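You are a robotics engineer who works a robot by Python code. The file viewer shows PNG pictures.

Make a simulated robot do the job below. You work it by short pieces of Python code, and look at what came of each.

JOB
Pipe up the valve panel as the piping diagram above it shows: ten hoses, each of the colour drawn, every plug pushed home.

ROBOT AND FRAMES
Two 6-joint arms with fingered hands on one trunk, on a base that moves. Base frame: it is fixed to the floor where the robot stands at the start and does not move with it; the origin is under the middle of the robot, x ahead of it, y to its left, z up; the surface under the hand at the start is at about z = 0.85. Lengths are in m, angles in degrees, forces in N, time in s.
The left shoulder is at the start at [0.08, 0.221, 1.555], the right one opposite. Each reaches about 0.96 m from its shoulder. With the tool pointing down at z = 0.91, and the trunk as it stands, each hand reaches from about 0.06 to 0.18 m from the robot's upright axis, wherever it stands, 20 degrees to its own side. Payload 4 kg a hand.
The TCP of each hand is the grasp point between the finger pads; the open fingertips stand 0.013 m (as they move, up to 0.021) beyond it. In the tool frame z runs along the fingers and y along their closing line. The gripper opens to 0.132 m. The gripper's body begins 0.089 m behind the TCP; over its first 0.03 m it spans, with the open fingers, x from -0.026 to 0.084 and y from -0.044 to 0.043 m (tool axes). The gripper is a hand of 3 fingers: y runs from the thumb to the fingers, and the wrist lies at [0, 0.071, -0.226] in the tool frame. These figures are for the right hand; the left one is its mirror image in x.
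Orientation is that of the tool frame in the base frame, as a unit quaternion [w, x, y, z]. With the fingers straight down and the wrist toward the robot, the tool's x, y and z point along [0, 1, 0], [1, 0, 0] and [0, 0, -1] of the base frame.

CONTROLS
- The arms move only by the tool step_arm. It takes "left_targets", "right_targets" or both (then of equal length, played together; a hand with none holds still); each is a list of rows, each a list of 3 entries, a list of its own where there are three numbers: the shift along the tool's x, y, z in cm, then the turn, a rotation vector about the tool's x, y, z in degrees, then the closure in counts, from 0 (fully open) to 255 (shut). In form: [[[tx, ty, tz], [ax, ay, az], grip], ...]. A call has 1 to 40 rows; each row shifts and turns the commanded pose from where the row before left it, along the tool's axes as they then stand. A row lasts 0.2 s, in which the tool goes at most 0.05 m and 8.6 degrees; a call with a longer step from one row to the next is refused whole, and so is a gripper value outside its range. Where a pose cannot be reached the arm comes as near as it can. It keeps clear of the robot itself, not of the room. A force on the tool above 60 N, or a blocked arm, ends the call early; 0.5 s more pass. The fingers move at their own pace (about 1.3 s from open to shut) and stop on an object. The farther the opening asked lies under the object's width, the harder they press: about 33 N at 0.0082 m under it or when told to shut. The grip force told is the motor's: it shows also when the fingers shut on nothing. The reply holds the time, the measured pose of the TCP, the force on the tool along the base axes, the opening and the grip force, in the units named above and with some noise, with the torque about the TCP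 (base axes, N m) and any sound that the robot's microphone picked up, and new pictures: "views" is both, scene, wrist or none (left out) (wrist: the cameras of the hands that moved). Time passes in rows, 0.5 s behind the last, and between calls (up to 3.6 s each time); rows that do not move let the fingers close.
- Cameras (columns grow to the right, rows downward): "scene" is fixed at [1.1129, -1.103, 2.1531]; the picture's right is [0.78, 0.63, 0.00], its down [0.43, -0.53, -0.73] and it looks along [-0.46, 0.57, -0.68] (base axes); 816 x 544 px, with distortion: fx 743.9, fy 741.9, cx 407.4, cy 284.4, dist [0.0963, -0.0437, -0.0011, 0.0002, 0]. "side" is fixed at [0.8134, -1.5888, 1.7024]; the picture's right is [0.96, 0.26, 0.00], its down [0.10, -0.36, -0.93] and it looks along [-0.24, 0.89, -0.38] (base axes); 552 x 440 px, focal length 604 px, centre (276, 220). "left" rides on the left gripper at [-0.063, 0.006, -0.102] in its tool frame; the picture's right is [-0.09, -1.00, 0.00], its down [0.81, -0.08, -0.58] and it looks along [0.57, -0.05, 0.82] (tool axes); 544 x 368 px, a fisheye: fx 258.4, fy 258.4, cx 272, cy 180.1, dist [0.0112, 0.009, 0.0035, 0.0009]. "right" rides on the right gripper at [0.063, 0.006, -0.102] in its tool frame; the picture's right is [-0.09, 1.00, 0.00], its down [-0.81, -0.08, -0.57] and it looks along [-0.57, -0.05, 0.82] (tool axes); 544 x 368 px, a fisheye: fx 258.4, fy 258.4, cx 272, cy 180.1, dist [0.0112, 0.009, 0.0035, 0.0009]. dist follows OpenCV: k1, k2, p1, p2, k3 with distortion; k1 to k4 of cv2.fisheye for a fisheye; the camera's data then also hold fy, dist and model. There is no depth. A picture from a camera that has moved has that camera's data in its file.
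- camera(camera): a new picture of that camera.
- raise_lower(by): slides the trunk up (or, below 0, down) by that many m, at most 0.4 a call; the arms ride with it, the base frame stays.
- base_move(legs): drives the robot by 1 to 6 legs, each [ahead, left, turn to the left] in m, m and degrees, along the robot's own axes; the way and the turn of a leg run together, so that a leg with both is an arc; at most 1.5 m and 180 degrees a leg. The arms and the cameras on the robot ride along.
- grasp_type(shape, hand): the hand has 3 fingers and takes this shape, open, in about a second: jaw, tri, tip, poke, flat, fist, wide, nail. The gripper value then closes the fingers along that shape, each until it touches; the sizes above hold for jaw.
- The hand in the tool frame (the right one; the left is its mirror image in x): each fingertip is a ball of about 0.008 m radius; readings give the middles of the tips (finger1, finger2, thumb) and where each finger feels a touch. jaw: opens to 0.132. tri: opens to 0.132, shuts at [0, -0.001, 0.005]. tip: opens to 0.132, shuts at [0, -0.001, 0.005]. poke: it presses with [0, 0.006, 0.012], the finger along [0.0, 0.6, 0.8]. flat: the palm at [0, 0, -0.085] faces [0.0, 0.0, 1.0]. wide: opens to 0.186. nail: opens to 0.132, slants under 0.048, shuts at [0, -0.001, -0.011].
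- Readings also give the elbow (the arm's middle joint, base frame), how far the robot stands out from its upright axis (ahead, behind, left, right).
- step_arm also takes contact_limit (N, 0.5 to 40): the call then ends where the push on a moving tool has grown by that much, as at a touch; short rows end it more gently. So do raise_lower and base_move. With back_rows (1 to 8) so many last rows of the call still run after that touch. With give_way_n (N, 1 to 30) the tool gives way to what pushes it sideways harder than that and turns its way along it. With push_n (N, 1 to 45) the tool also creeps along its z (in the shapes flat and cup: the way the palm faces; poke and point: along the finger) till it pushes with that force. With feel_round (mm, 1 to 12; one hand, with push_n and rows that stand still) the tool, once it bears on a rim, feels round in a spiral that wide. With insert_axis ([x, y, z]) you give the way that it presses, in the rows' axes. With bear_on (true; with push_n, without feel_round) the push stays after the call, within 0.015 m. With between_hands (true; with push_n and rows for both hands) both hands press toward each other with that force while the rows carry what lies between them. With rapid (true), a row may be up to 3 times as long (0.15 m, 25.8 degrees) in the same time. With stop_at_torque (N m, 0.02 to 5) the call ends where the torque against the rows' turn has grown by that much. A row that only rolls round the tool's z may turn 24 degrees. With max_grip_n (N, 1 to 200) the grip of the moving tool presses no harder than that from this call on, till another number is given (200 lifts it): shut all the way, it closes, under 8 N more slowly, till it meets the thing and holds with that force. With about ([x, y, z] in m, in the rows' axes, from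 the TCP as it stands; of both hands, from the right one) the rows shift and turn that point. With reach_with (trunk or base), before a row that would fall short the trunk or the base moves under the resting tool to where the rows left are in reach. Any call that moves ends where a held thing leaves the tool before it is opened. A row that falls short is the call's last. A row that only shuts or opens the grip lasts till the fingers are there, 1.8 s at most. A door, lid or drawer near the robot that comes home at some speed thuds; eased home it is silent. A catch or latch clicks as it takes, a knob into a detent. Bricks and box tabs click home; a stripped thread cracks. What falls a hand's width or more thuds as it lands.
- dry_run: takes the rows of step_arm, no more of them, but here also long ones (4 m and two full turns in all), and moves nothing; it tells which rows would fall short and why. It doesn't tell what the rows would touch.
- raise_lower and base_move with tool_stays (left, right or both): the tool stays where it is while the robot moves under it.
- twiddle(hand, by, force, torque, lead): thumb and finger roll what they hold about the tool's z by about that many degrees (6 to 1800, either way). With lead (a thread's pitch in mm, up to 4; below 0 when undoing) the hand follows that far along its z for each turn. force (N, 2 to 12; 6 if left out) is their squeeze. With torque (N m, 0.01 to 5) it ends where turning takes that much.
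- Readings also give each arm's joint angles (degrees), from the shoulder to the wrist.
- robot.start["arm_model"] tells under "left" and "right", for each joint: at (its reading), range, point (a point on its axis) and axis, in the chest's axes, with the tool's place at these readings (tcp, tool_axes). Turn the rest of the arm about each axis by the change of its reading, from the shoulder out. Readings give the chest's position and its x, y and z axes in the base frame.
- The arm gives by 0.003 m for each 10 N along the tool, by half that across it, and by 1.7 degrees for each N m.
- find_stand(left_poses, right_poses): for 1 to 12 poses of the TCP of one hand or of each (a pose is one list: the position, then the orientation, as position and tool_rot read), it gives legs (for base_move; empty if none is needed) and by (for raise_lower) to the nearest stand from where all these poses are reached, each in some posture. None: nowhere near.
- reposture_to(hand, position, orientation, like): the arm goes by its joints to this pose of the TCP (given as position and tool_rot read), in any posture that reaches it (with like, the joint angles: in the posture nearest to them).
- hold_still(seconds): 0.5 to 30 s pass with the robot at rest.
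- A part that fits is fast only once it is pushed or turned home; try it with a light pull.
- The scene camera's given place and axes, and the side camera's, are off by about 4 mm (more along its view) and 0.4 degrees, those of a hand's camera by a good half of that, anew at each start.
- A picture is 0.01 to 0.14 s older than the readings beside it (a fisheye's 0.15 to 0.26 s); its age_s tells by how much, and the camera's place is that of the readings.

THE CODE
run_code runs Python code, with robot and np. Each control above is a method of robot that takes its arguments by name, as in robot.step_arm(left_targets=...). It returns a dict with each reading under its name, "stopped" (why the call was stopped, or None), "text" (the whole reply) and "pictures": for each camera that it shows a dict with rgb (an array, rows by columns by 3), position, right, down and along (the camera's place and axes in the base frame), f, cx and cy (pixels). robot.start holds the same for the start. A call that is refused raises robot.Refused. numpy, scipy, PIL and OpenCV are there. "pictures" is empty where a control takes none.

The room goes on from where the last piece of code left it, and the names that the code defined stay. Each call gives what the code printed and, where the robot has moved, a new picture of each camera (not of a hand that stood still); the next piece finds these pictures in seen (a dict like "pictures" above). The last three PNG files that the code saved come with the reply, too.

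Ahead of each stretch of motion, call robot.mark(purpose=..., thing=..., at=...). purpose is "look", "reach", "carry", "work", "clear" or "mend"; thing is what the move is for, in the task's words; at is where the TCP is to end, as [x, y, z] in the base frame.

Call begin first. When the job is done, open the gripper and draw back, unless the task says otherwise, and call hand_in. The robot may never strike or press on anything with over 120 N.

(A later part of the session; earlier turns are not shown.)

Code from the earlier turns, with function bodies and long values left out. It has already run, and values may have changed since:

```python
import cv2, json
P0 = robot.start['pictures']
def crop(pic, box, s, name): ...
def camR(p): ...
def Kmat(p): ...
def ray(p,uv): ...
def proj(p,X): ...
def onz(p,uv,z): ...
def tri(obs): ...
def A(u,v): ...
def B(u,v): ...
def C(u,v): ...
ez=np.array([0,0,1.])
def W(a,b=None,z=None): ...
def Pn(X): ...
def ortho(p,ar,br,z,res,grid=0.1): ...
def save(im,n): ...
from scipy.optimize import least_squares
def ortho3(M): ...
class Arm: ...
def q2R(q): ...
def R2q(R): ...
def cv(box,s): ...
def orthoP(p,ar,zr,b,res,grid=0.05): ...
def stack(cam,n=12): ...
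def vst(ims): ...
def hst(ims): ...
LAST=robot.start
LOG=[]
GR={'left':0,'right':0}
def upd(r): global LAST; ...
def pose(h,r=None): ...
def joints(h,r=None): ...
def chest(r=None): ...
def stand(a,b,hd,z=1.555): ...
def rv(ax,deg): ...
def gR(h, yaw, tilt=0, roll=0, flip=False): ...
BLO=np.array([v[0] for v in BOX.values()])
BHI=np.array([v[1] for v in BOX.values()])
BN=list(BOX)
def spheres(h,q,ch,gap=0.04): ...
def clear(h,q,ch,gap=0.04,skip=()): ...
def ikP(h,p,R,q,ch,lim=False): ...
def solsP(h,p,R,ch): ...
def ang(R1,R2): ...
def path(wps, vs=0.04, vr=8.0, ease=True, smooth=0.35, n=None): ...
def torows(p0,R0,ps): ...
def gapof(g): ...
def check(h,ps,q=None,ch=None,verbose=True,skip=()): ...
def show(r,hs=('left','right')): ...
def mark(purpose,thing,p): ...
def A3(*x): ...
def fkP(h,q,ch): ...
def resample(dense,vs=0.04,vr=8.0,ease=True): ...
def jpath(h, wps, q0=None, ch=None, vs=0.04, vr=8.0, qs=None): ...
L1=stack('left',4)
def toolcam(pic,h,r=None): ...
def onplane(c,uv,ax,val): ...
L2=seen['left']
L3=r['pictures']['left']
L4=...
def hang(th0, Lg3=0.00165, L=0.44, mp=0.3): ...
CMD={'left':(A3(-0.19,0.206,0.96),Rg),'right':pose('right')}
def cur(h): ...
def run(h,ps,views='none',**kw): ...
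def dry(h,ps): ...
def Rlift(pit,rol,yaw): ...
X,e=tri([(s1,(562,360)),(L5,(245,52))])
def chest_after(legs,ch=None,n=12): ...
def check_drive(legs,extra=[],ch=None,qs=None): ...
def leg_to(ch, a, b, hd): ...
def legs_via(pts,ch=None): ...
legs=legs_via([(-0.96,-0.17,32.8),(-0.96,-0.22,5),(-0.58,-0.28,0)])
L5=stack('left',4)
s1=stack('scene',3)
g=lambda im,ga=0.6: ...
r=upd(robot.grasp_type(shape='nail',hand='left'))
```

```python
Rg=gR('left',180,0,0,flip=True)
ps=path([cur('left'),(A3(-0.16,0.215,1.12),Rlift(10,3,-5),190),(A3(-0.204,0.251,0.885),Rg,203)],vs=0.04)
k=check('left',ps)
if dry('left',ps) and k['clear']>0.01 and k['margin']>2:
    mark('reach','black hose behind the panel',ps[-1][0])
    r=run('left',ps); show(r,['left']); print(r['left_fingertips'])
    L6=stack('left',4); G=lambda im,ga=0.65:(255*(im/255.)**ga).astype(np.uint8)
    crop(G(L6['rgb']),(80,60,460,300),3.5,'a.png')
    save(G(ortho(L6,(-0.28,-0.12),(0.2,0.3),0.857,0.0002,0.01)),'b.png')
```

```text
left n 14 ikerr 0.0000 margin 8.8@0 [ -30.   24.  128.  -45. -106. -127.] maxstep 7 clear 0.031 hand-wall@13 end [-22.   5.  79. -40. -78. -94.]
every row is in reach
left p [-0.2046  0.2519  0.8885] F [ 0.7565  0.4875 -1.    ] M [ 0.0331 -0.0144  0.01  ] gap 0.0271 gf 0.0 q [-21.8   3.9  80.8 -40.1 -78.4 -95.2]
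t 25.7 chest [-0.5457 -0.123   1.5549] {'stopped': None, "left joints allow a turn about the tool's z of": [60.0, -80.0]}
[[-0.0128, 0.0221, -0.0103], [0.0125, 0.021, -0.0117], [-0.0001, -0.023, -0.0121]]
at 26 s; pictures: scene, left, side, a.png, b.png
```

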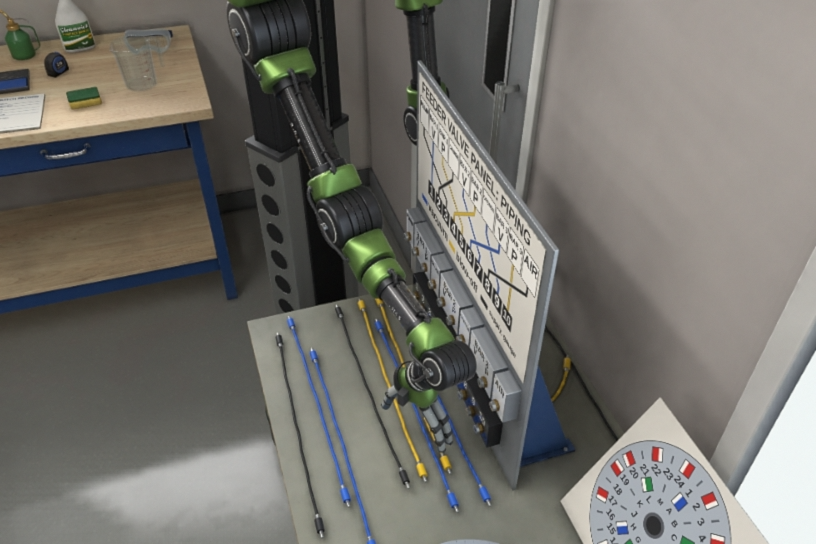

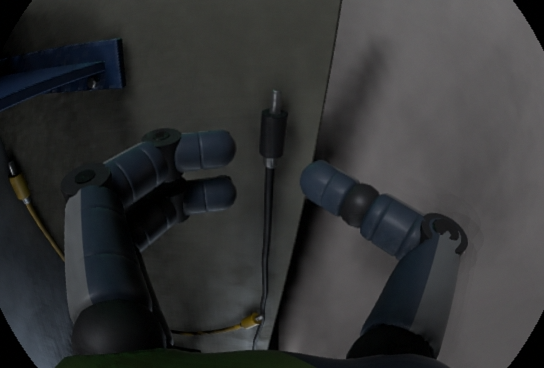

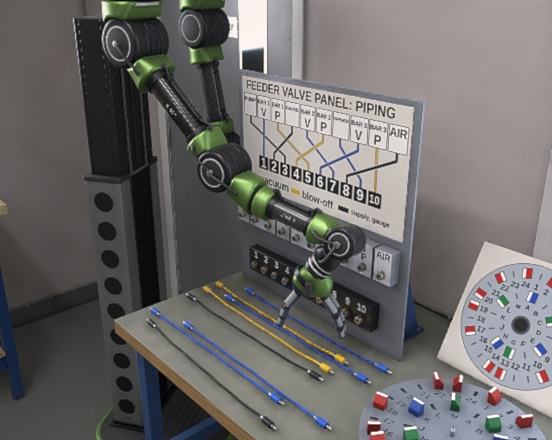

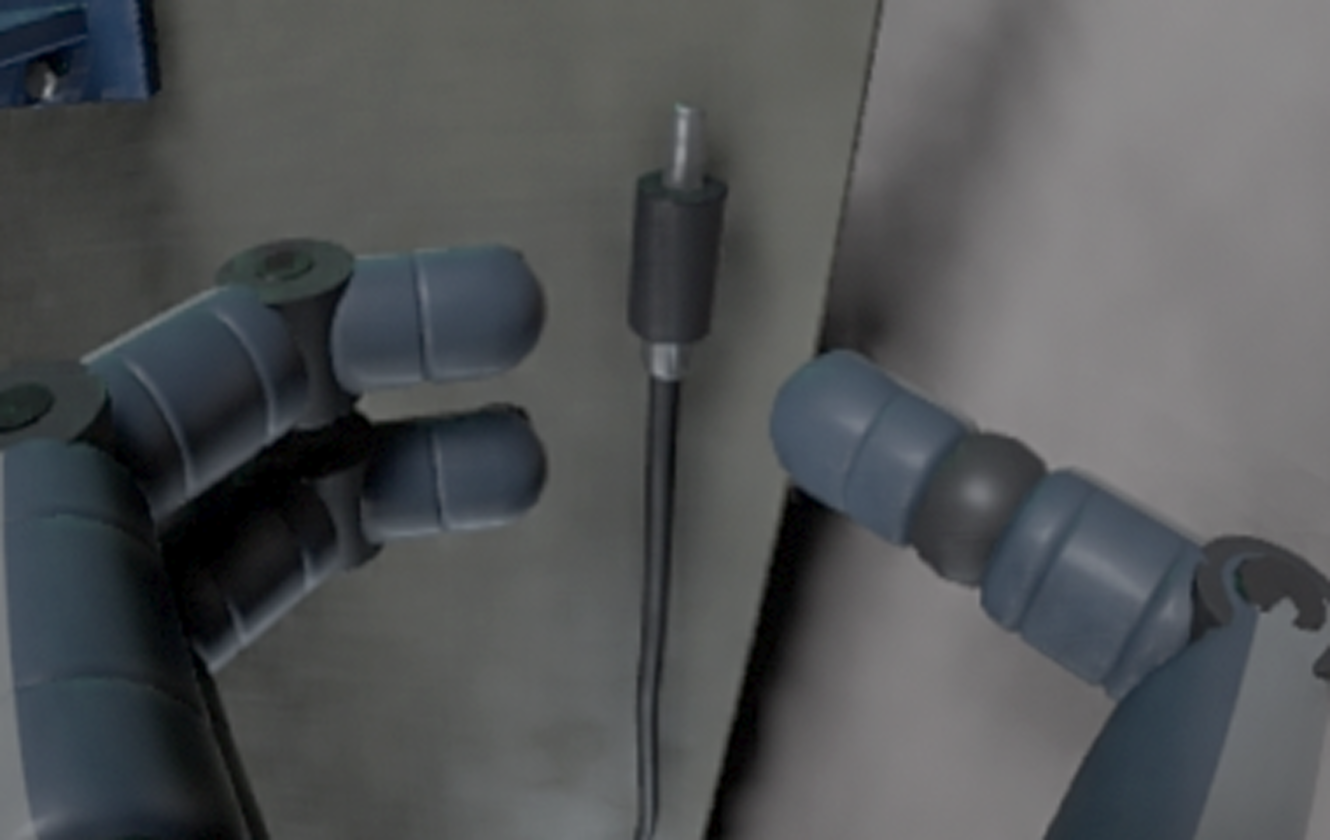

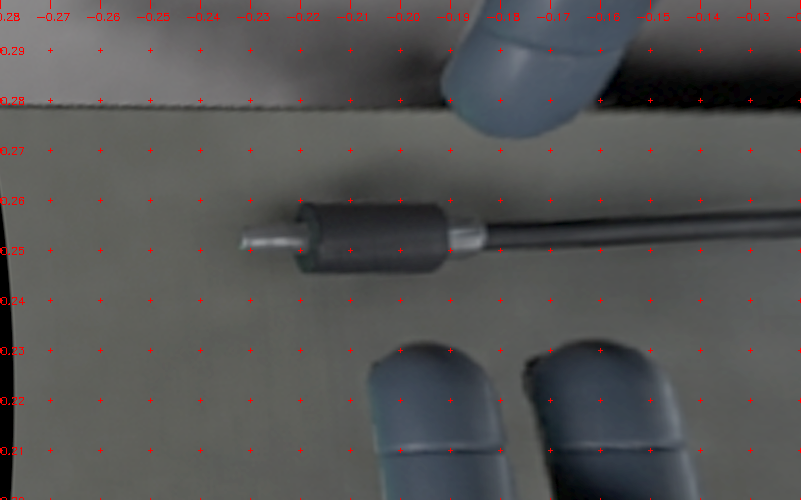

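```python
MOUNT={}
def nominal_toolcam(h):
    s=1 if h=='right' else -1
    p=dict(P0[h]); 
    cs=[toolcam(P0[h],h,robot.start)]
    return cs
tcs=[toolcam(p,'left',r) for p,r in [(P0['left'],robot.start),(L1,LOG[0]),(L2,LOG[2]),(L3,LOG[3]),(L4,LOG[4]),(L5,LOG[6]),(L6,LAST)]]
for t in tcs: print(t['position'],camR(t).ravel())
tcL=dict(tcs[0]); tcL['position']=A3(-0.063,0.006,-0.102); Rm=ortho3(np.mean([camR(t) for t in tcs],0)); tcL['right'],tcL['down'],tcL['along']=Rm; print(Rm)
obs=[([-0.012,0.0277,0.0056],(214.2,130.3)),([0.012,0.0272,0.0053],(214.2,171.5)),([-0.0003,-0.0284,0.0049],(323.1,160)),
     ([-0.012,0.0221,-0.0103],(216.8,148.8)),([0.012,0.021,-0.0117],(219.4,193.6)),([0,-0.023,-0.0121],(318.2,180.2))]
for X,uv in obs: print(proj(tcL,X),uv)
def f(x):
    c=dict(tcL); c['position']=tcL['position']+x
    return np.r_[np.concatenate([proj(c,X)-uv for X,uv in obs]),x/0.002]
x=least_squares(f,np.zeros(3),x_scale=1e-3).x; print(x,f(x))
```

```text
[-0.0653  0.0054 -0.1025] [-0.094  -0.9956  0.0016  0.8142 -0.0779 -0.5751  0.5728 -0.0528  0.818 ]
[-0.0638  0.0058 -0.1029] [-0.0928 -0.9958  0.0021  0.813  -0.0769 -0.5771  0.5748 -0.0519  0.8166]
[-0.062   0.0067 -0.1035] [-0.0936 -0.9956 -0.0009  0.8142 -0.076  -0.5754  0.5729 -0.0546  0.8178]
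[-0.0619  0.0065 -0.1037] [-0.0937 -0.9956  0.0005  0.8148 -0.0771 -0.5746  0.5721 -0.0535  0.8184]
[-0.0644  0.007  -0.1032] [-0.0923 -0.9958  0.      0.8152 -0.0755 -0.5741  0.5717 -0.0529  0.8188]
[-0.0619  0.0048 -0.1017] [-0.0938 -0.9956  0.0005  0.8152 -0.0772 -0.5741  0.5715 -0.0535  0.8188]
[-0.0631  0.0053 -0.102 ] [-0.0916 -0.9958  0.0014  0.8144 -0.0756 -0.5754  0.5731 -0.0516  0.8178]
[[-0.0931 -0.9957  0.0007]
 [ 0.8145 -0.0766 -0.5751]
 [ 0.5727 -0.053   0.8181]]
[215.0715 132.4126] (214.2, 130.3)
[216.9739 175.6768] (214.2, 171.5)
[329.7928 164.3181] (323.1, 160)
[221.1094 149.5426] (216.8, 148.8)
[223.9508 197.6923] (219.4, 193.6)
[324.9087 184.2908] (318.2, 180.2)
[-0.0009 -0.0023 -0.0039] [-2.1535  0.1224 -0.0935  1.0768  0.6358  1.3711  0.6393 -2.1549  1.0788 -0.0559  0.0377  0.2047 -0.4459 -1.129  -1.9511]
at 26 s; pictures: none, as the robot has not moved
```

```python
tcL2=dict(tcL); tcL2['position']=tcL['position']+x
print(CMD['left'][0],pose('left')[0])
pt=onplane(tcL2,(272.5,134),2,0.030); print(pt, onplane(tcL,(272.5,134),2,0.030))
tgt=CMD['left'][0]+Rg@A3(pt[0],pt[1]+0.0007,0); print(tgt)
Rg2=gR('left',181,0,0,flip=True)
mark('reach','black hose behind the panel',A3(tgt[0],tgt[1],0.848))
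ps=path([cur('left'),(A3(tgt[0],tgt[1],0.858),Rg2,203)],vs=0.012)
r=run('left',ps); show(r,['left'])
ps=path([cur('left'),(A3(tgt[0],tgt[1],0.842),Rg2,203)],vs=0.002,ease=False)
r=run('left',ps,contact_limit=3,views='wrist'); show(r,['left']); print(r['left_fingertips'])
crop(G(r['pictures']['left']['rgb']),(80,60,460,300),3.5,'a.png')
```

```text
[-0.204  0.251  0.885] [-0.2046  0.2519  0.8885]
[-0.0011 -0.0023  0.03  ] [-0.002   0.0001  0.03  ]
[-0.2051  0.2526  0.885 ]
left p [-0.2056  0.2531  0.8603] F [-0.0785  0.3063 -0.8   ] M [ 0.0024 -0.0222  0.01  ] gap 0.0271 gf 0.1 q [-21.6   5.2  74.6 -40.8 -75.2 -91.1]
t 27.1 chest [-0.5457 -0.123   1.5549] {'stopped': None, "left joints allow a turn about the tool's z of": [60.0, -280.0]}
left p [-0.2048  0.2536  0.8483] F [-0.7322 -0.7098  1.    ] M [0.   0.   0.02] gap 0.0274 gf 0.1 q [-21.6   5.7  72.  -41.2 -73.6 -89.6]
t 29.4 chest [-0.5454 -0.123   1.5549] {'stopped': "stopped in row 9 (left hand): the force on the tool changed by as much as was asked; the commanded pose now lies on the row's line, as far along as the tool got", 'left_touch': [None, None, [-0.0015, -0.0217, -0.0003]], "left joints allow a turn about the tool's z of": [60.0, -280.0], 'stopped in row 9 (left hand)': "the force on the tool changed by as much as was asked; the commanded pose now lies on the row's line, as far along as the tool got"}
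[[-0.0128, 0.0221, -0.0103], [0.0125, 0.021, -0.0117], [-0.0001, -0.023, -0.0121]]
at 29 s; pictures: scene, left, side, a.png
```

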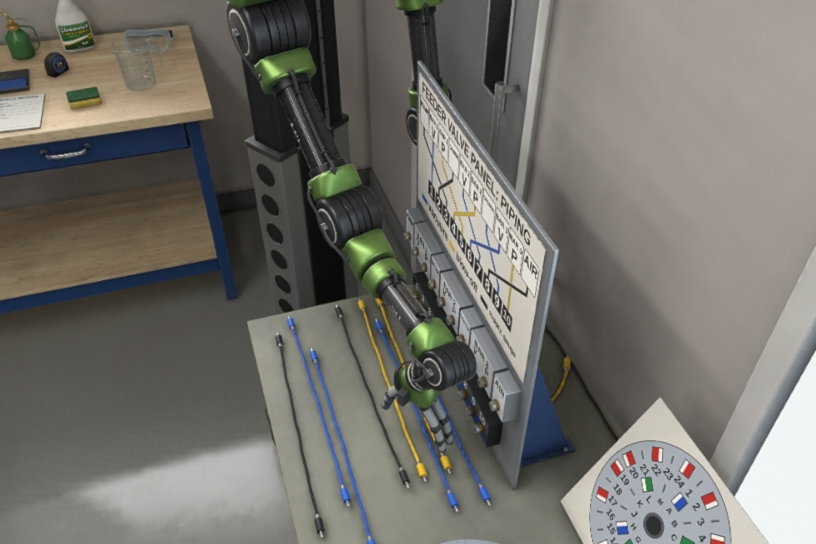

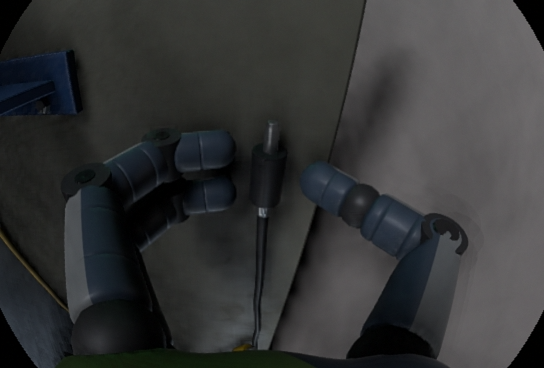

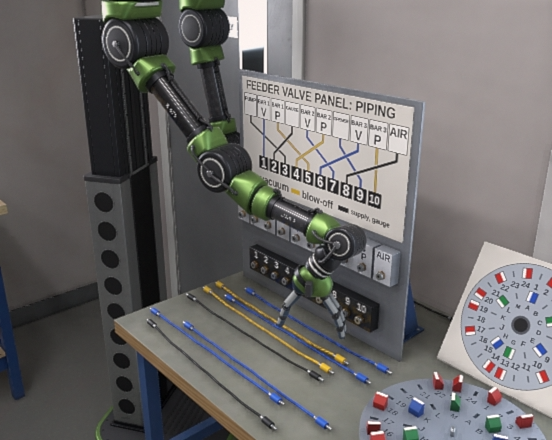

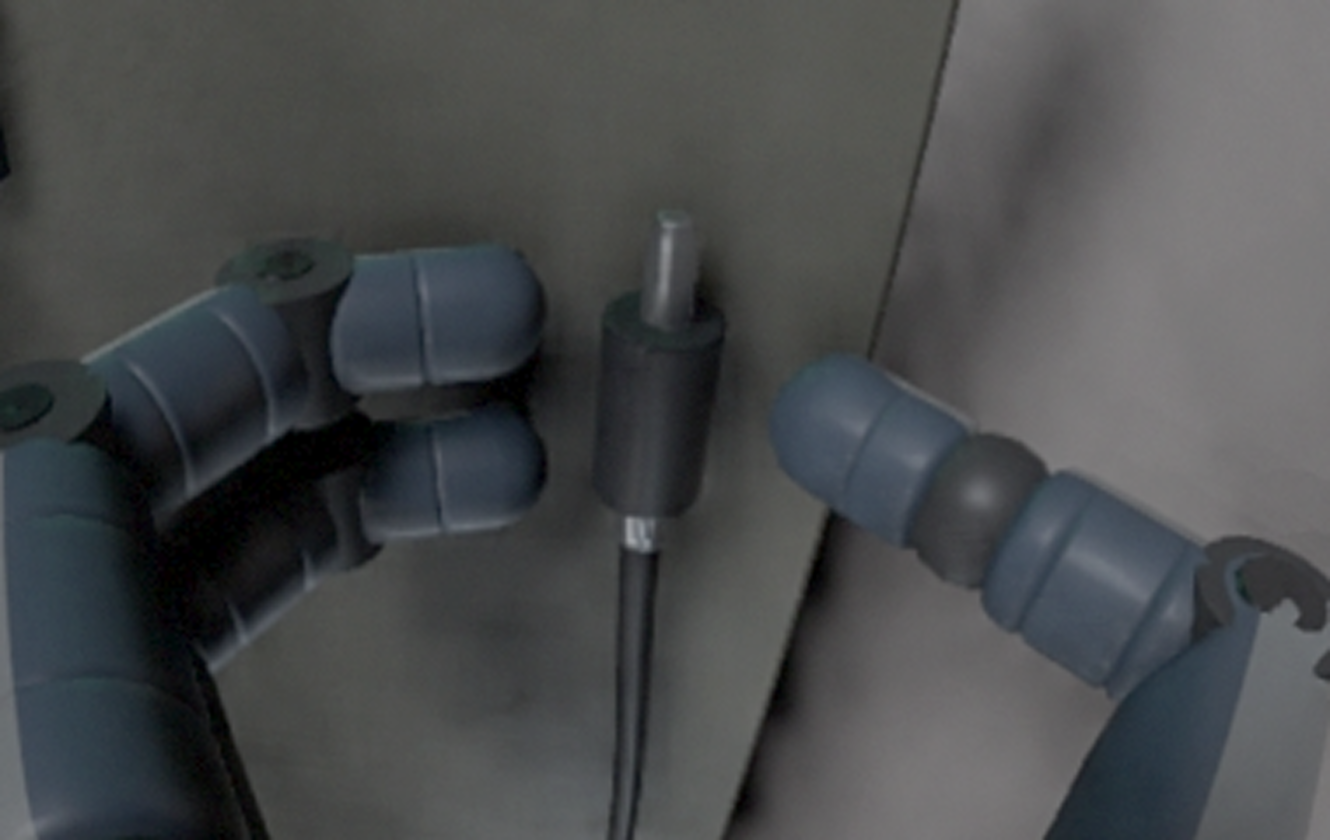

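```python
L7=stack('left',4); e_=cv((80,60),3.5)
print(Pn(L6['position']),Pn(L7['position']))
for n,u,v in [('front',(683,187),(663,322)),('tip',(688,110),(673,217)),('ferr',(665,380),(639,548))]:
    X,e=tri([(L6,e_(*u)),(L7,e_(*v))]); print(n,Pn(X),e)
    print('   z=.857',Pn(onz(L6,e_(*u),0.857)),Pn(onz(L7,e_(*v),0.857)),'tool',onplane(tcL,e_(*v),2,-0.007),onplane(tcL2,e_(*v),2,-0.007))
d_=cv((120,60),4)
print('yellow held: front',onplane(tcL2,d_(622,283),2,0.006),'tip',onplane(tcL2,d_(625,175),2,0.006),'ferr',onplane(tcL2,d_(592,530),2,0.006))
crop(G(L7['rgb'],0.5),(170,110,370,240),7,'a.png')
```

```text
[-0.2679  0.2467  0.9904] [-0.2696  0.2466  0.9522]
front [-0.2221  0.2514  0.8663] [array([-1.6, -0.1]), array([2.1, 0.2])]
   z=.857 [-0.2187  0.2527  0.857 ] [-0.2169  0.2511  0.857 ] tool [-0.0109  0.0024 -0.007 ] [-0.0096  0.     -0.007 ]
tip [-0.2323  0.2514  0.8612] [array([-1.4, -0.1]), array([1.9, 0.2])]
   z=.857 [-0.2312  0.2523  0.857 ] [-0.2306  0.2508  0.857 ] tool [-0.0245  0.0025 -0.007 ] [-0.0238  0.0001 -0.007 ]
ferr [-0.1892  0.2516  0.867 ] [array([-1.3, -0.1]), array([1.6, 0.1])]
   z=.857 [-0.1828  0.2528  0.857 ] [-0.1798  0.2514  0.857 ] tool [ 0.026   0.0027 -0.007 ] [ 0.0288  0.0003 -0.007 ]
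yellow held: front [-0.0142 -0.0023  0.006 ] tip [-0.0276 -0.0013  0.006 ] ferr [ 0.0227 -0.0019  0.006 ]
at 29 s; pictures: a.png
```

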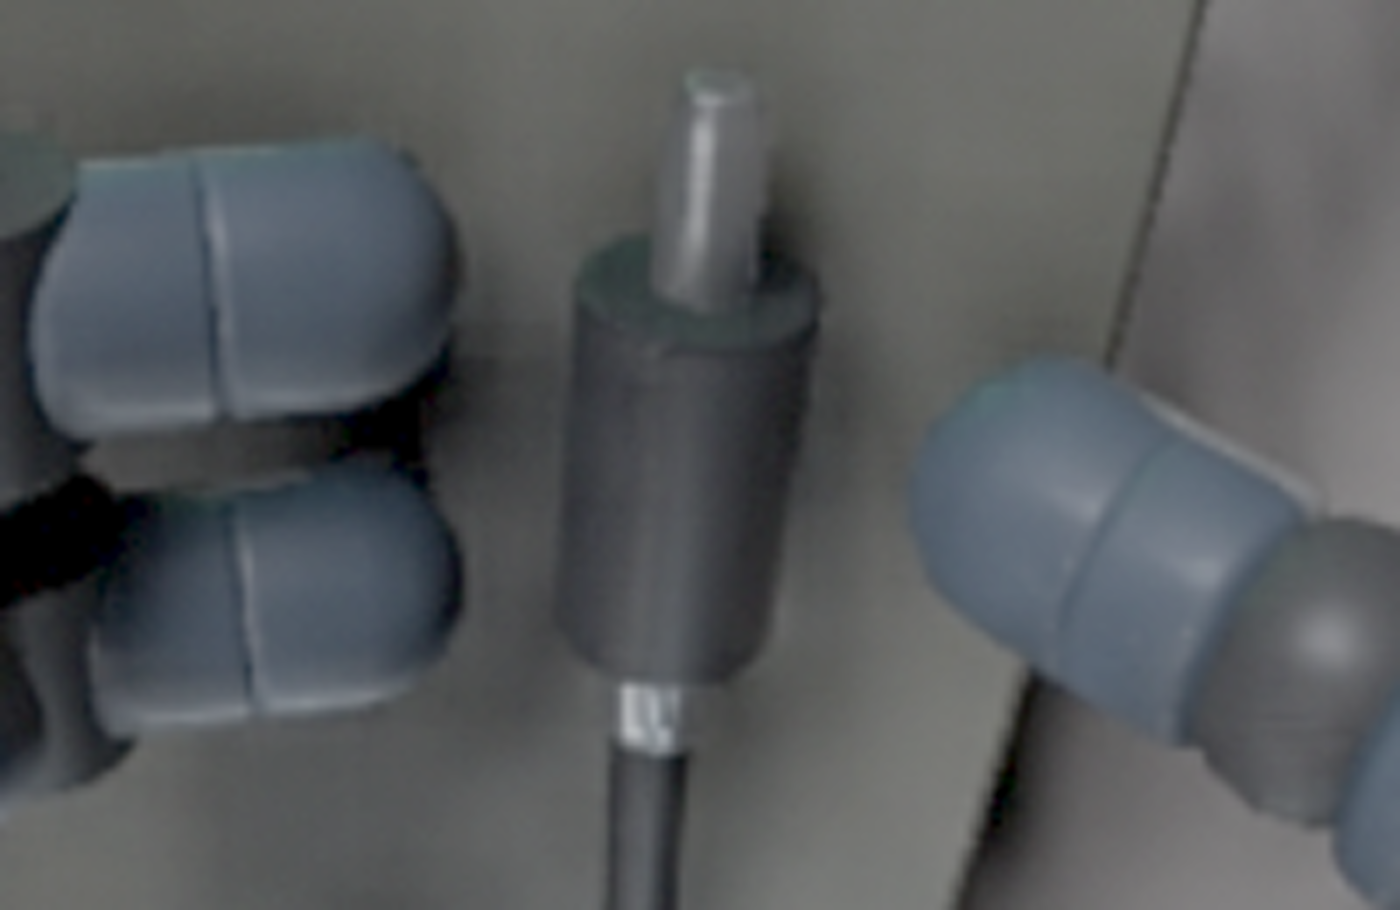

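```python
mark('reach','black hose behind the panel',pose('left')[0]+A3(0.004,0,0))
r=upd(robot.step_arm(left_targets=[[[0.2,0,-0.08],[0,0,0],203],[[0.2,0,0.05],[0,0,0],203]],views='none'))
r=upd(robot.step_arm(left_targets=[[[0,0,0],[0,0,0],203]]*2+[[[0,0,0],[0,0,0],255]],push_n=3,max_grip_n=8,views='wrist')); GR['left']=255
show(r,['left']); print(r['left_fingertips']); CMD['left']=(pose('left')[0],Rg2)
L8=r['pictures']['left']; crop(G(L8['rgb'],0.5),(170,110,370,240),7,'a.png')
```

```text
left p [-0.2002  0.2542  0.8463] F [0.3418 0.5772 3.7   ] M [ 0.0396  0.0493 -0.01  ] gap 0.0115 gf 8.1 q [-21.7   6.5  70.6 -41.3 -73.2 -89.2]
t 32.9 chest [-0.5447 -0.1236  1.5545] {'stopped': None, 'left_mean force': [0.18, 0.23, 1.28], 'left_touch': [[-0.0105, 0.0073, -0.0123], [0.0092, 0.0072, -0.0114], [-0.0007, -0.0084, -0.0101]], 'right_mean force': [0.01, -0.1, -0.09], "left joints allow a turn about the tool's z of": [60.0, -280.0]}
[[-0.0121, 0.0124, -0.0107], [0.0116, 0.0131, -0.0108], [-0.0003, -0.0139, -0.0127]]
at 33 s; pictures: scene, left, side, a.png
```

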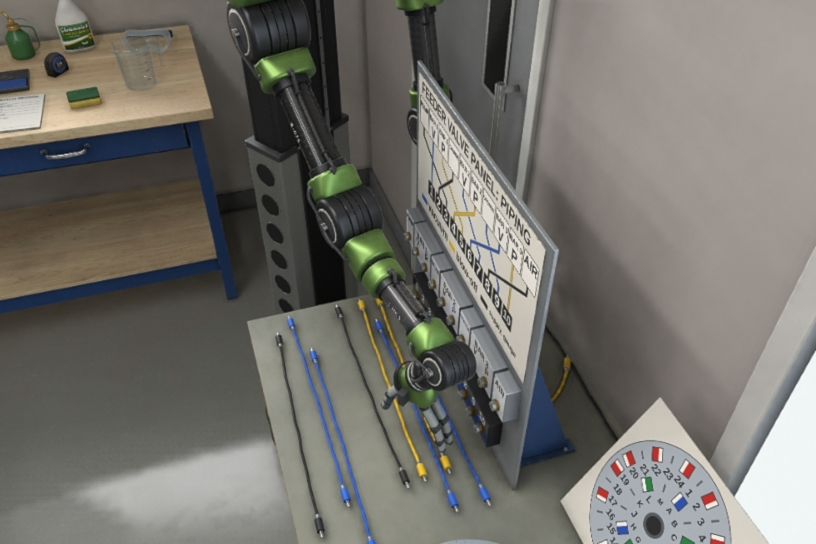

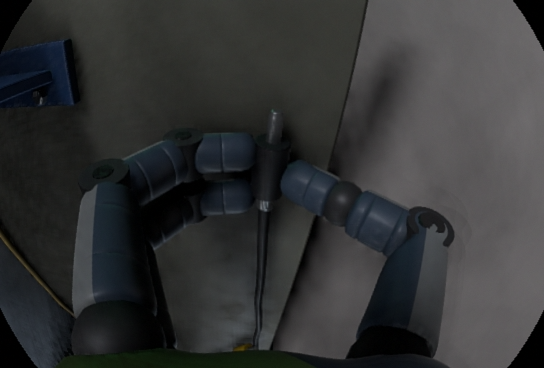

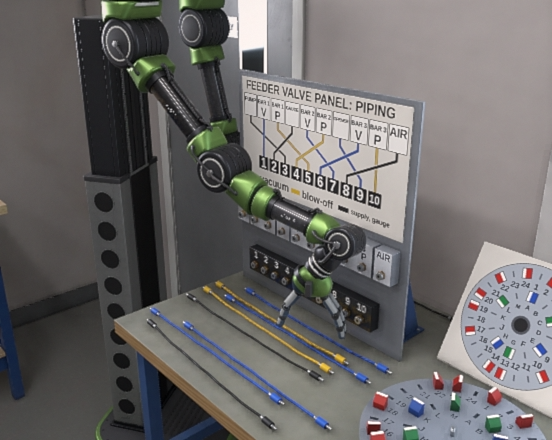

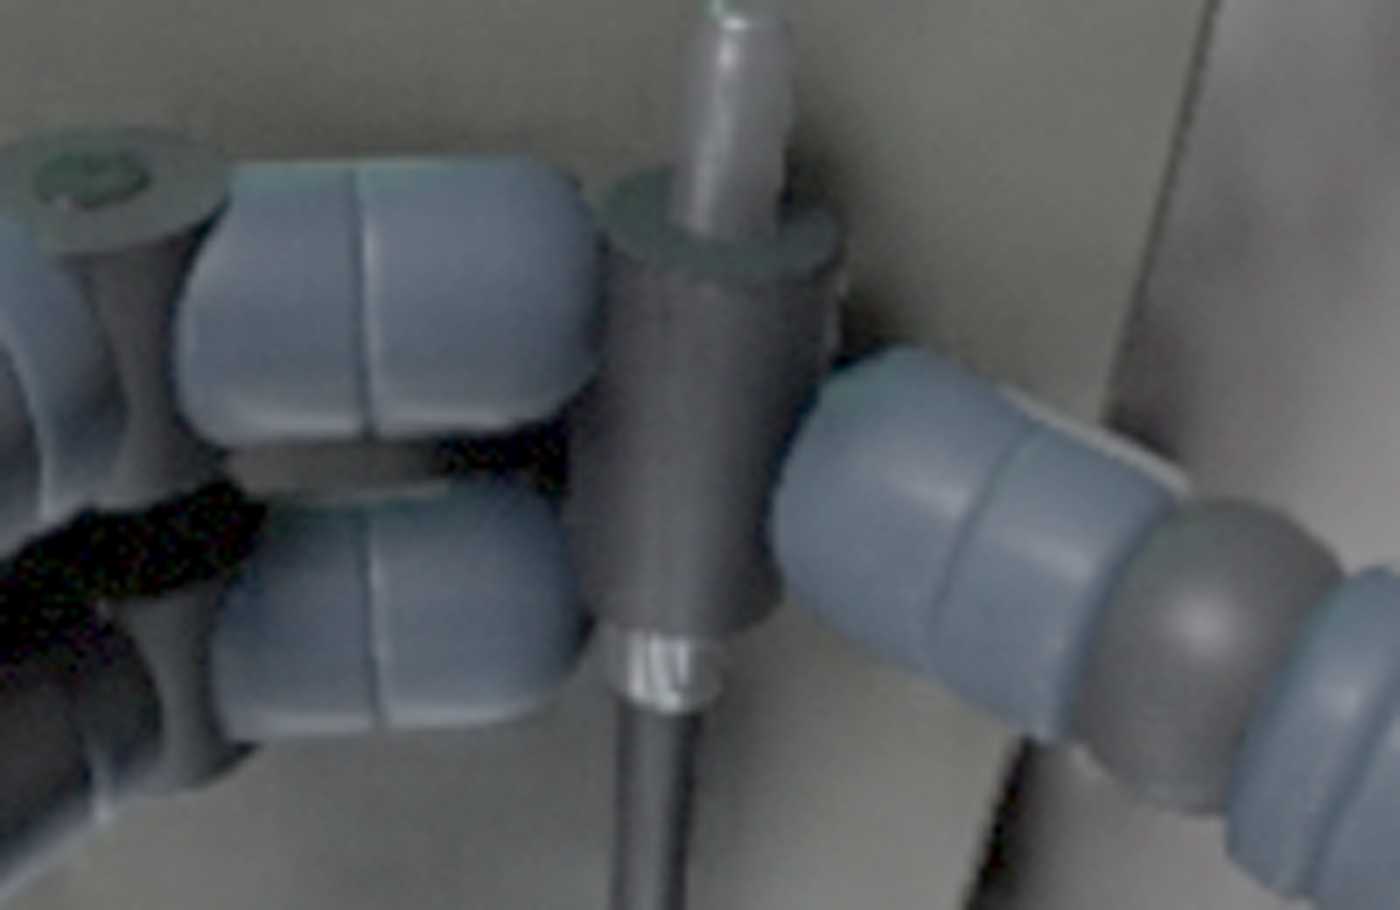

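```python
mark('carry','black hose',A3(-0.19,0.245,0.95))
pics=[L8]
for tgt in [A3(-0.2,0.252,0.87),A3(-0.19,0.242,0.95)]:
    ps=path([cur('left'),(tgt,Rg2,255)],vs=0.008)
    r=run('left',ps,views='wrist'); show(r,['left']); print(r['left_fingertips']); pics.append(r['pictures']['left'])
    if r['left_finger_gap']<0.008: break
def strip(pics,box=(235,95,310,225),s=6,ga=0.5):
    return hst([cv2.resize(G(p['rgb'],ga)[box[1]:box[3],box[0]:box[2]],None,fx=s,fy=s,interpolation=cv2.INTER_CUBIC) for p in pics])
save(strip(pics),'a.png')
```

```text
left p [-0.2005  0.2506  0.8699] F [ 0.5641  0.6015 -0.1   ] M [0.0306 0.0078 0.03  ] gap 0.0115 gf 8.5 q [-22.1   5.4  76.  -40.5 -76.7 -91.8]
t 34.3 chest [-0.5447 -0.1233  1.5544] {'stopped': None, 'left_touch': [[-0.0112, 0.0072, -0.0115], [0.0089, 0.0067, -0.0111], [-0.0004, -0.0074, -0.0121]], "left joints allow a turn about the tool's z of": [60.0, -280.0]}
[[-0.0121, 0.0124, -0.0107], [0.0116, 0.0131, -0.0108], [-0.0003, -0.0139, -0.0127]]
left p [-0.1908  0.2409  0.9488] F [ 0.0542 -0.0841  0.3   ] M [-0.0217  0.0336 -0.03  ] gap 0.0115 gf 8.1 q [-23.6   4.8  90.1 -39.5 -88.1 -99.3]
t 37.3 chest [-0.5447 -0.1234  1.5544] {'stopped': None, 'left_touch': [[-0.0106, 0.0067, -0.0123], [0.0097, 0.0065, -0.0103], [-0.0004, -0.0071, -0.0128]], "left joints allow a turn about the tool's z of": [60.0, -40.0]}
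[[-0.0121, 0.0124, -0.0107], [0.0116, 0.0131, -0.0108], [-0.0003, -0.0139, -0.0127]]
at 37 s; pictures: scene, left, side, a.png
```

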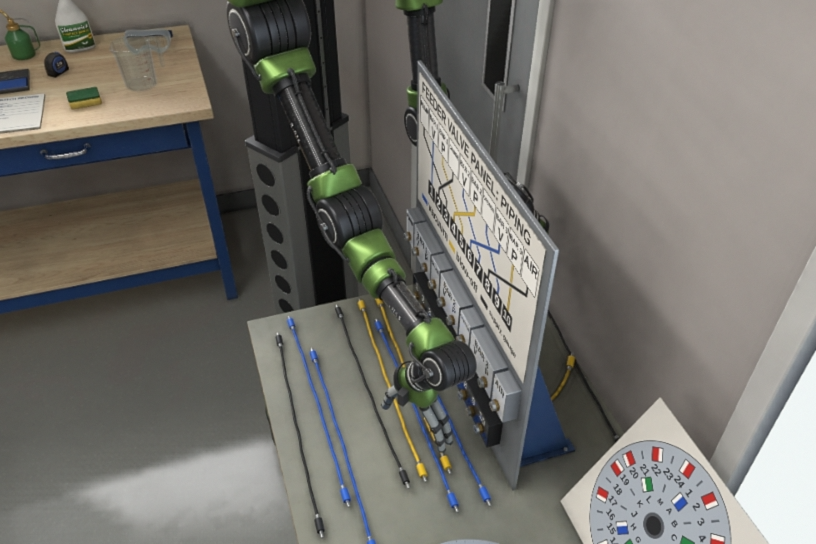

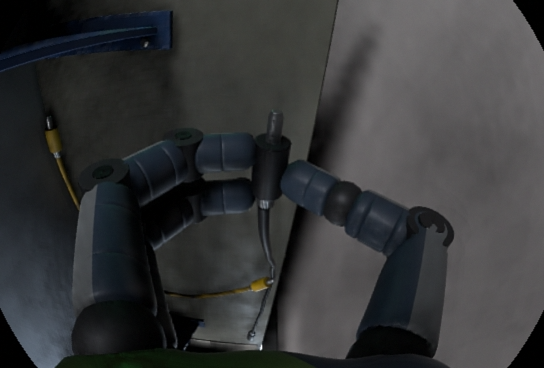

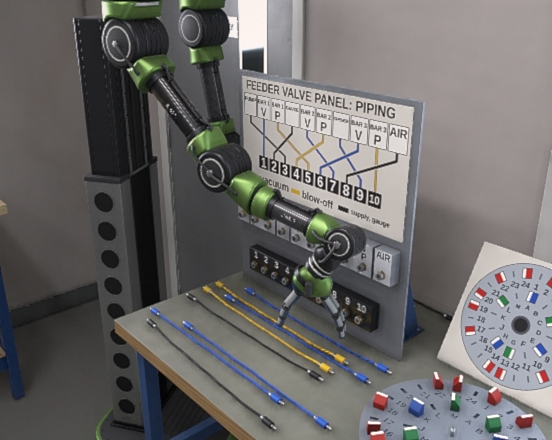

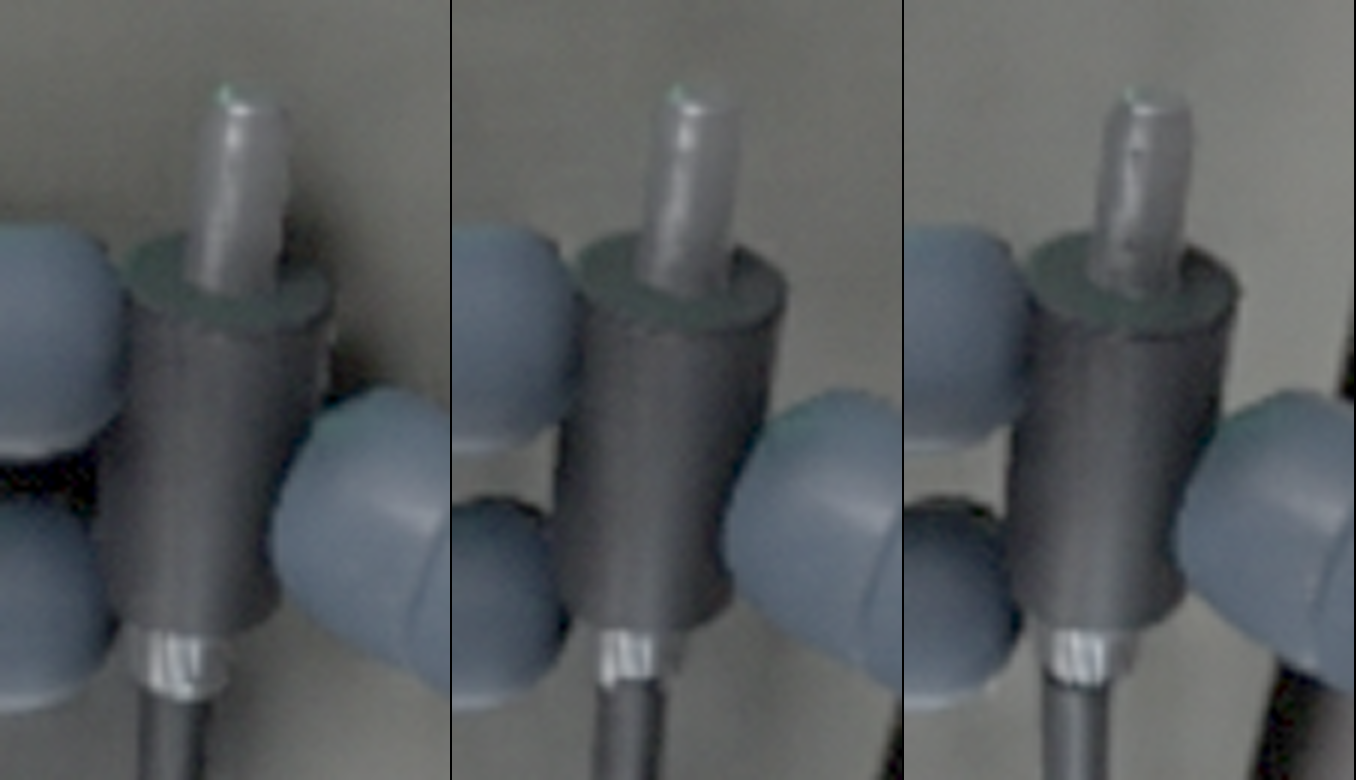

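```python
La=stack('left',4)
r=upd(robot.hold_still(seconds=8)); show(r,['left']); print(r['left_fingertips'])
Lb=stack('left',4)
save(strip([pics[-1],La,Lb]),'a.png')
def shift(p1,p2,box):
    a=cv2.cvtColor(p1['rgb'],cv2.COLOR_RGB2GRAY).astype(np.float32); b=cv2.cvtColor(p2['rgb'],cv2.COLOR_RGB2GRAY).astype(np.float32)
    t=a[box[1]:box[3],box[0]:box[2]]; Wm=np.array([[1,0,box[0]],[0,1,box[1]]],np.float32)
    cc,Wm=cv2.findTransformECC(t,b,Wm,cv2.MOTION_TRANSLATION,(3,100,1e-6),None,1); return np.round(Wm[:,2]-box[:2],2),round(cc,3)
for n,bx in[('pin',(264,105,286,125)),('face',(262,130,292,156)),('ferr',(254,194,276,214)),('finger',(200,130,250,172)),('thumb',(290,160,330,205))]: print(n,shift(La,Lb,bx))
```

```text
left p [-0.1906  0.241   0.9489] F [ 0.2951 -0.6426 -0.5   ] M [0.0114 0.0192 0.01  ] gap 0.0115 gf 7.4 q [-23.6   4.8  90.1 -39.5 -88.1 -99.3]
t 45.3 chest [-0.544  -0.1243  1.5552] {'stopped': None, 'left_mean force': [0.15, -0.09, -0.34], 'left_touch': [[-0.0111, 0.0072, -0.0119], [0.0091, 0.007, -0.0108], [0.0005, -0.0069, -0.013]], 'right_mean force': [0.06, 0.06, 0.01]}
[[-0.0121, 0.0124, -0.0107], [0.0116, 0.0131, -0.0108], [-0.0003, -0.0139, -0.0127]]
pin (array([0.01, 0.01]), 0.989)
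face (array([0.11, 0.1 ]), 0.975)
ferr (array([0.05, 1.06]), 0.913)
finger (array([0.03, 0.16]), 0.987)
thumb (array([-0.04, -0.03]), 0.996)
at 45 s; pictures: scene, side, a.png
```

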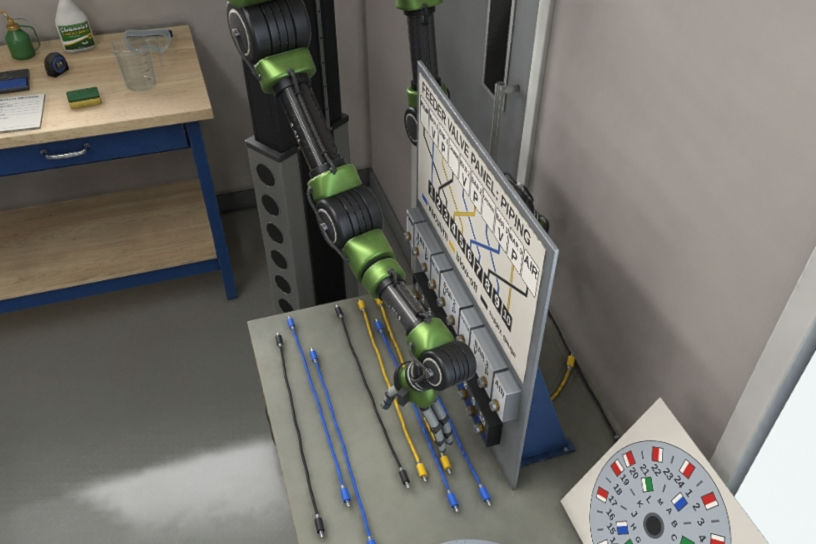

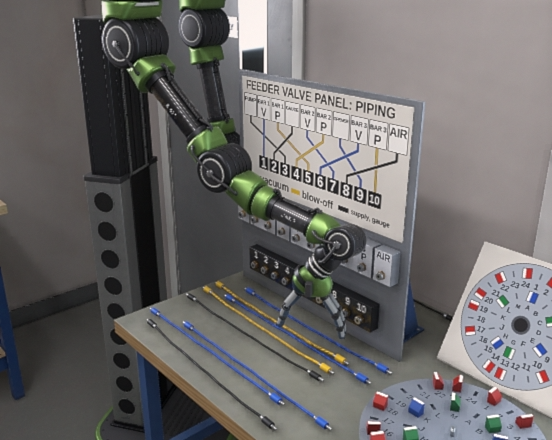

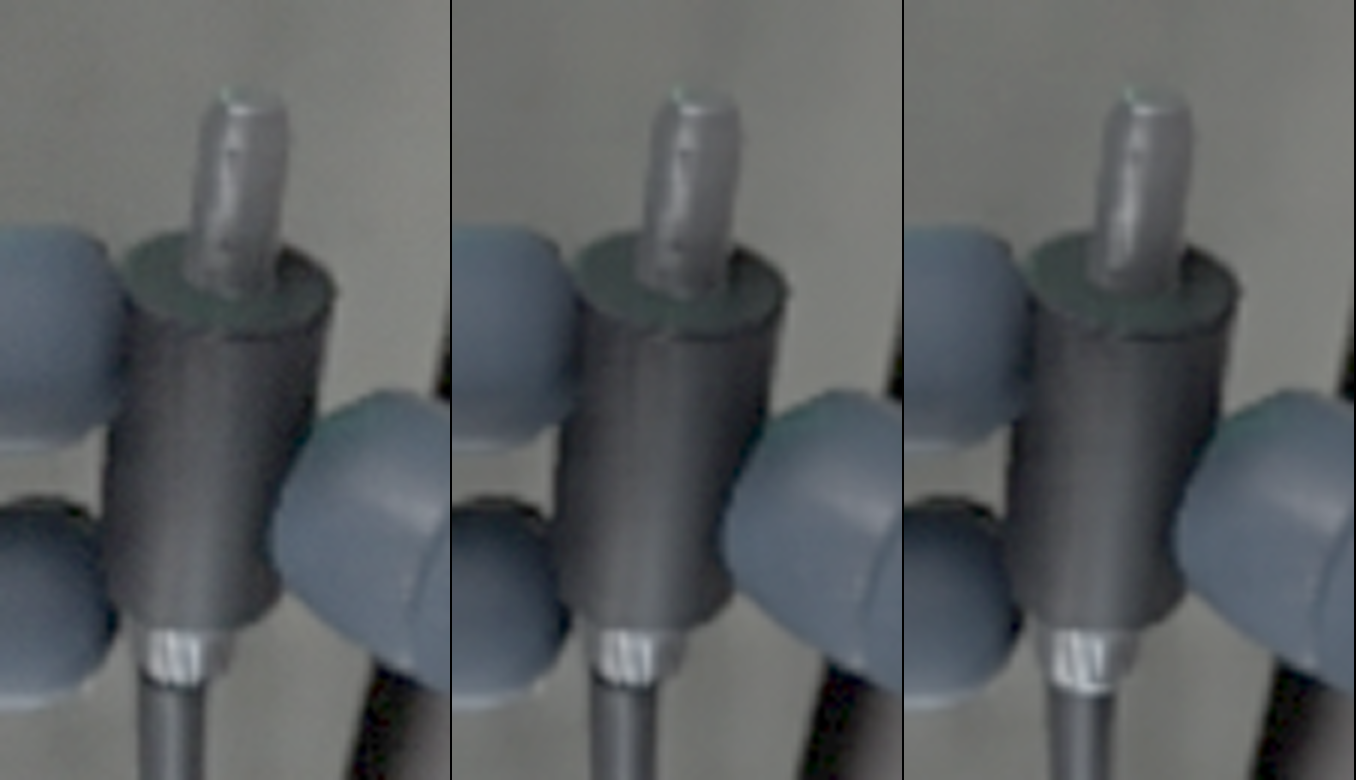

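```python
s1=stack('scene',3)
crop(G(Lb['rgb'],0.5),(200,230,320,355),7,'a.png'); crop(G(s1['rgb'],0.7),(530,300,640,460),6,'b.png')
print(Pn(onz(Lb,(53,139),0.857)),Pn(onz(Lb,(49,117),0.857)))
X,e=tri([(s1,(570,361)),(Lb,(259,285))]); print(Pn(X),e)
```

```text
[-0.1438  0.0117  0.857 ] [-0.1694  0.0153  0.857 ]
[0.0409 0.2497 0.8726] [array([-0.2,  0.1]), array([0.3, 0.1])]
at 45 s; pictures: a.png, b.png
```

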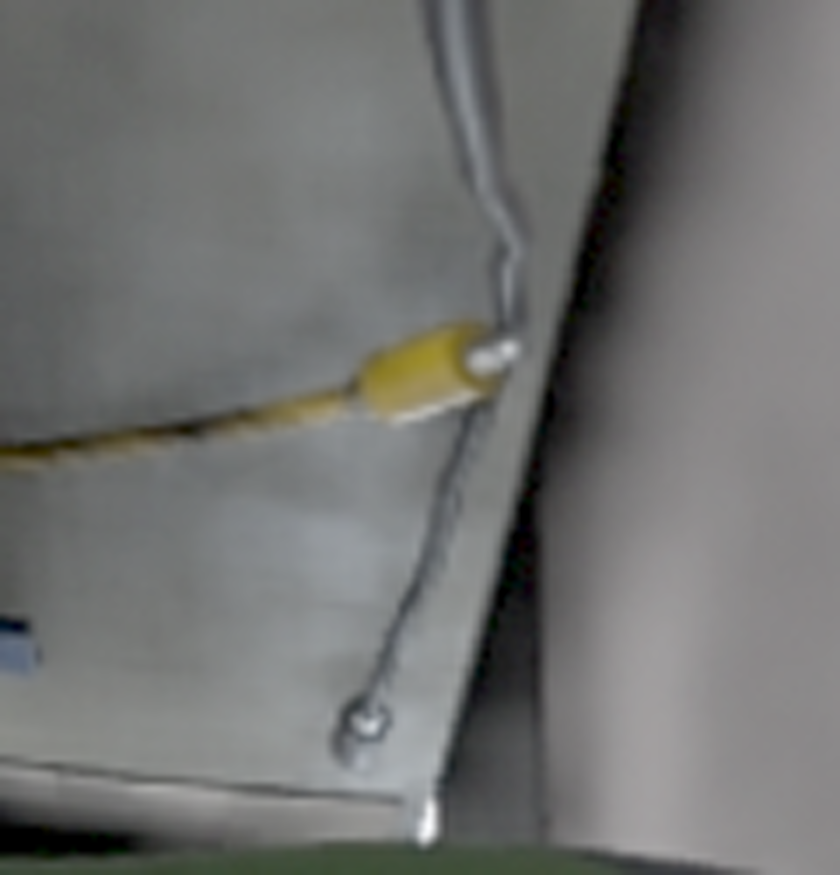

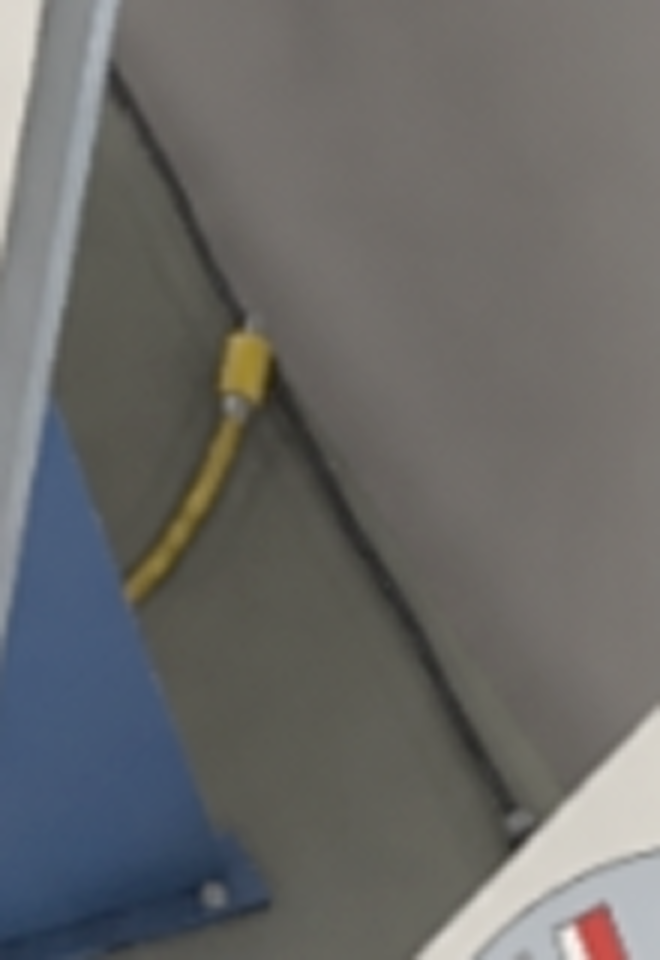

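```python
w1=(A3(-0.175,0.245,1.12),Rlift(8,4,0),255); w2=(A3(-0.15,0.225,1.31),Rlift(24,14,-12),255)
k=check('left',path([cur('left'),w1,w2],vs=0.015))
mark('carry','black hose',w2[0])
ps=path([cur('left'),w1],vs=0.015,vr=3)
r=run('left',ps,views='wrist',max_grip_n=12); show(r,['left']); print(r['left_fingertips'])
save(strip([Lb,r['pictures']['left']]),'a.png')
```

```text
left n 27 ikerr 0.0000 margin 9.5@26 [ -30.   18.  134.  -48. -106. -127.] maxstep 3 clear 0.040 hand-wall@0 end [ -30.   18.  134.  -48. -106. -127.]
left p [-0.1763  0.2442  1.1187] F [-0.2466  0.198  -0.1   ] M [ 0.0276 -0.006  -0.01  ] gap 0.008 gf 9.8 q [ -25.     7.3  115.   -43.6 -102.3 -112.4]
t 48.8 chest [-0.5441 -0.1244  1.5552] {'stopped': None, 'left_touch': [[-0.0085, 0.0073, -0.0116], None, [-0.0034, -0.0054, -0.0128]], "left joints allow a turn about the tool's z of": [60.0, -20.0]}
[[-0.0121, 0.0115, -0.0108], [0.0116, 0.0072, -0.0132], [0.0003, -0.0114, -0.0139]]
at 49 s; pictures: scene, left, side, a.png
```

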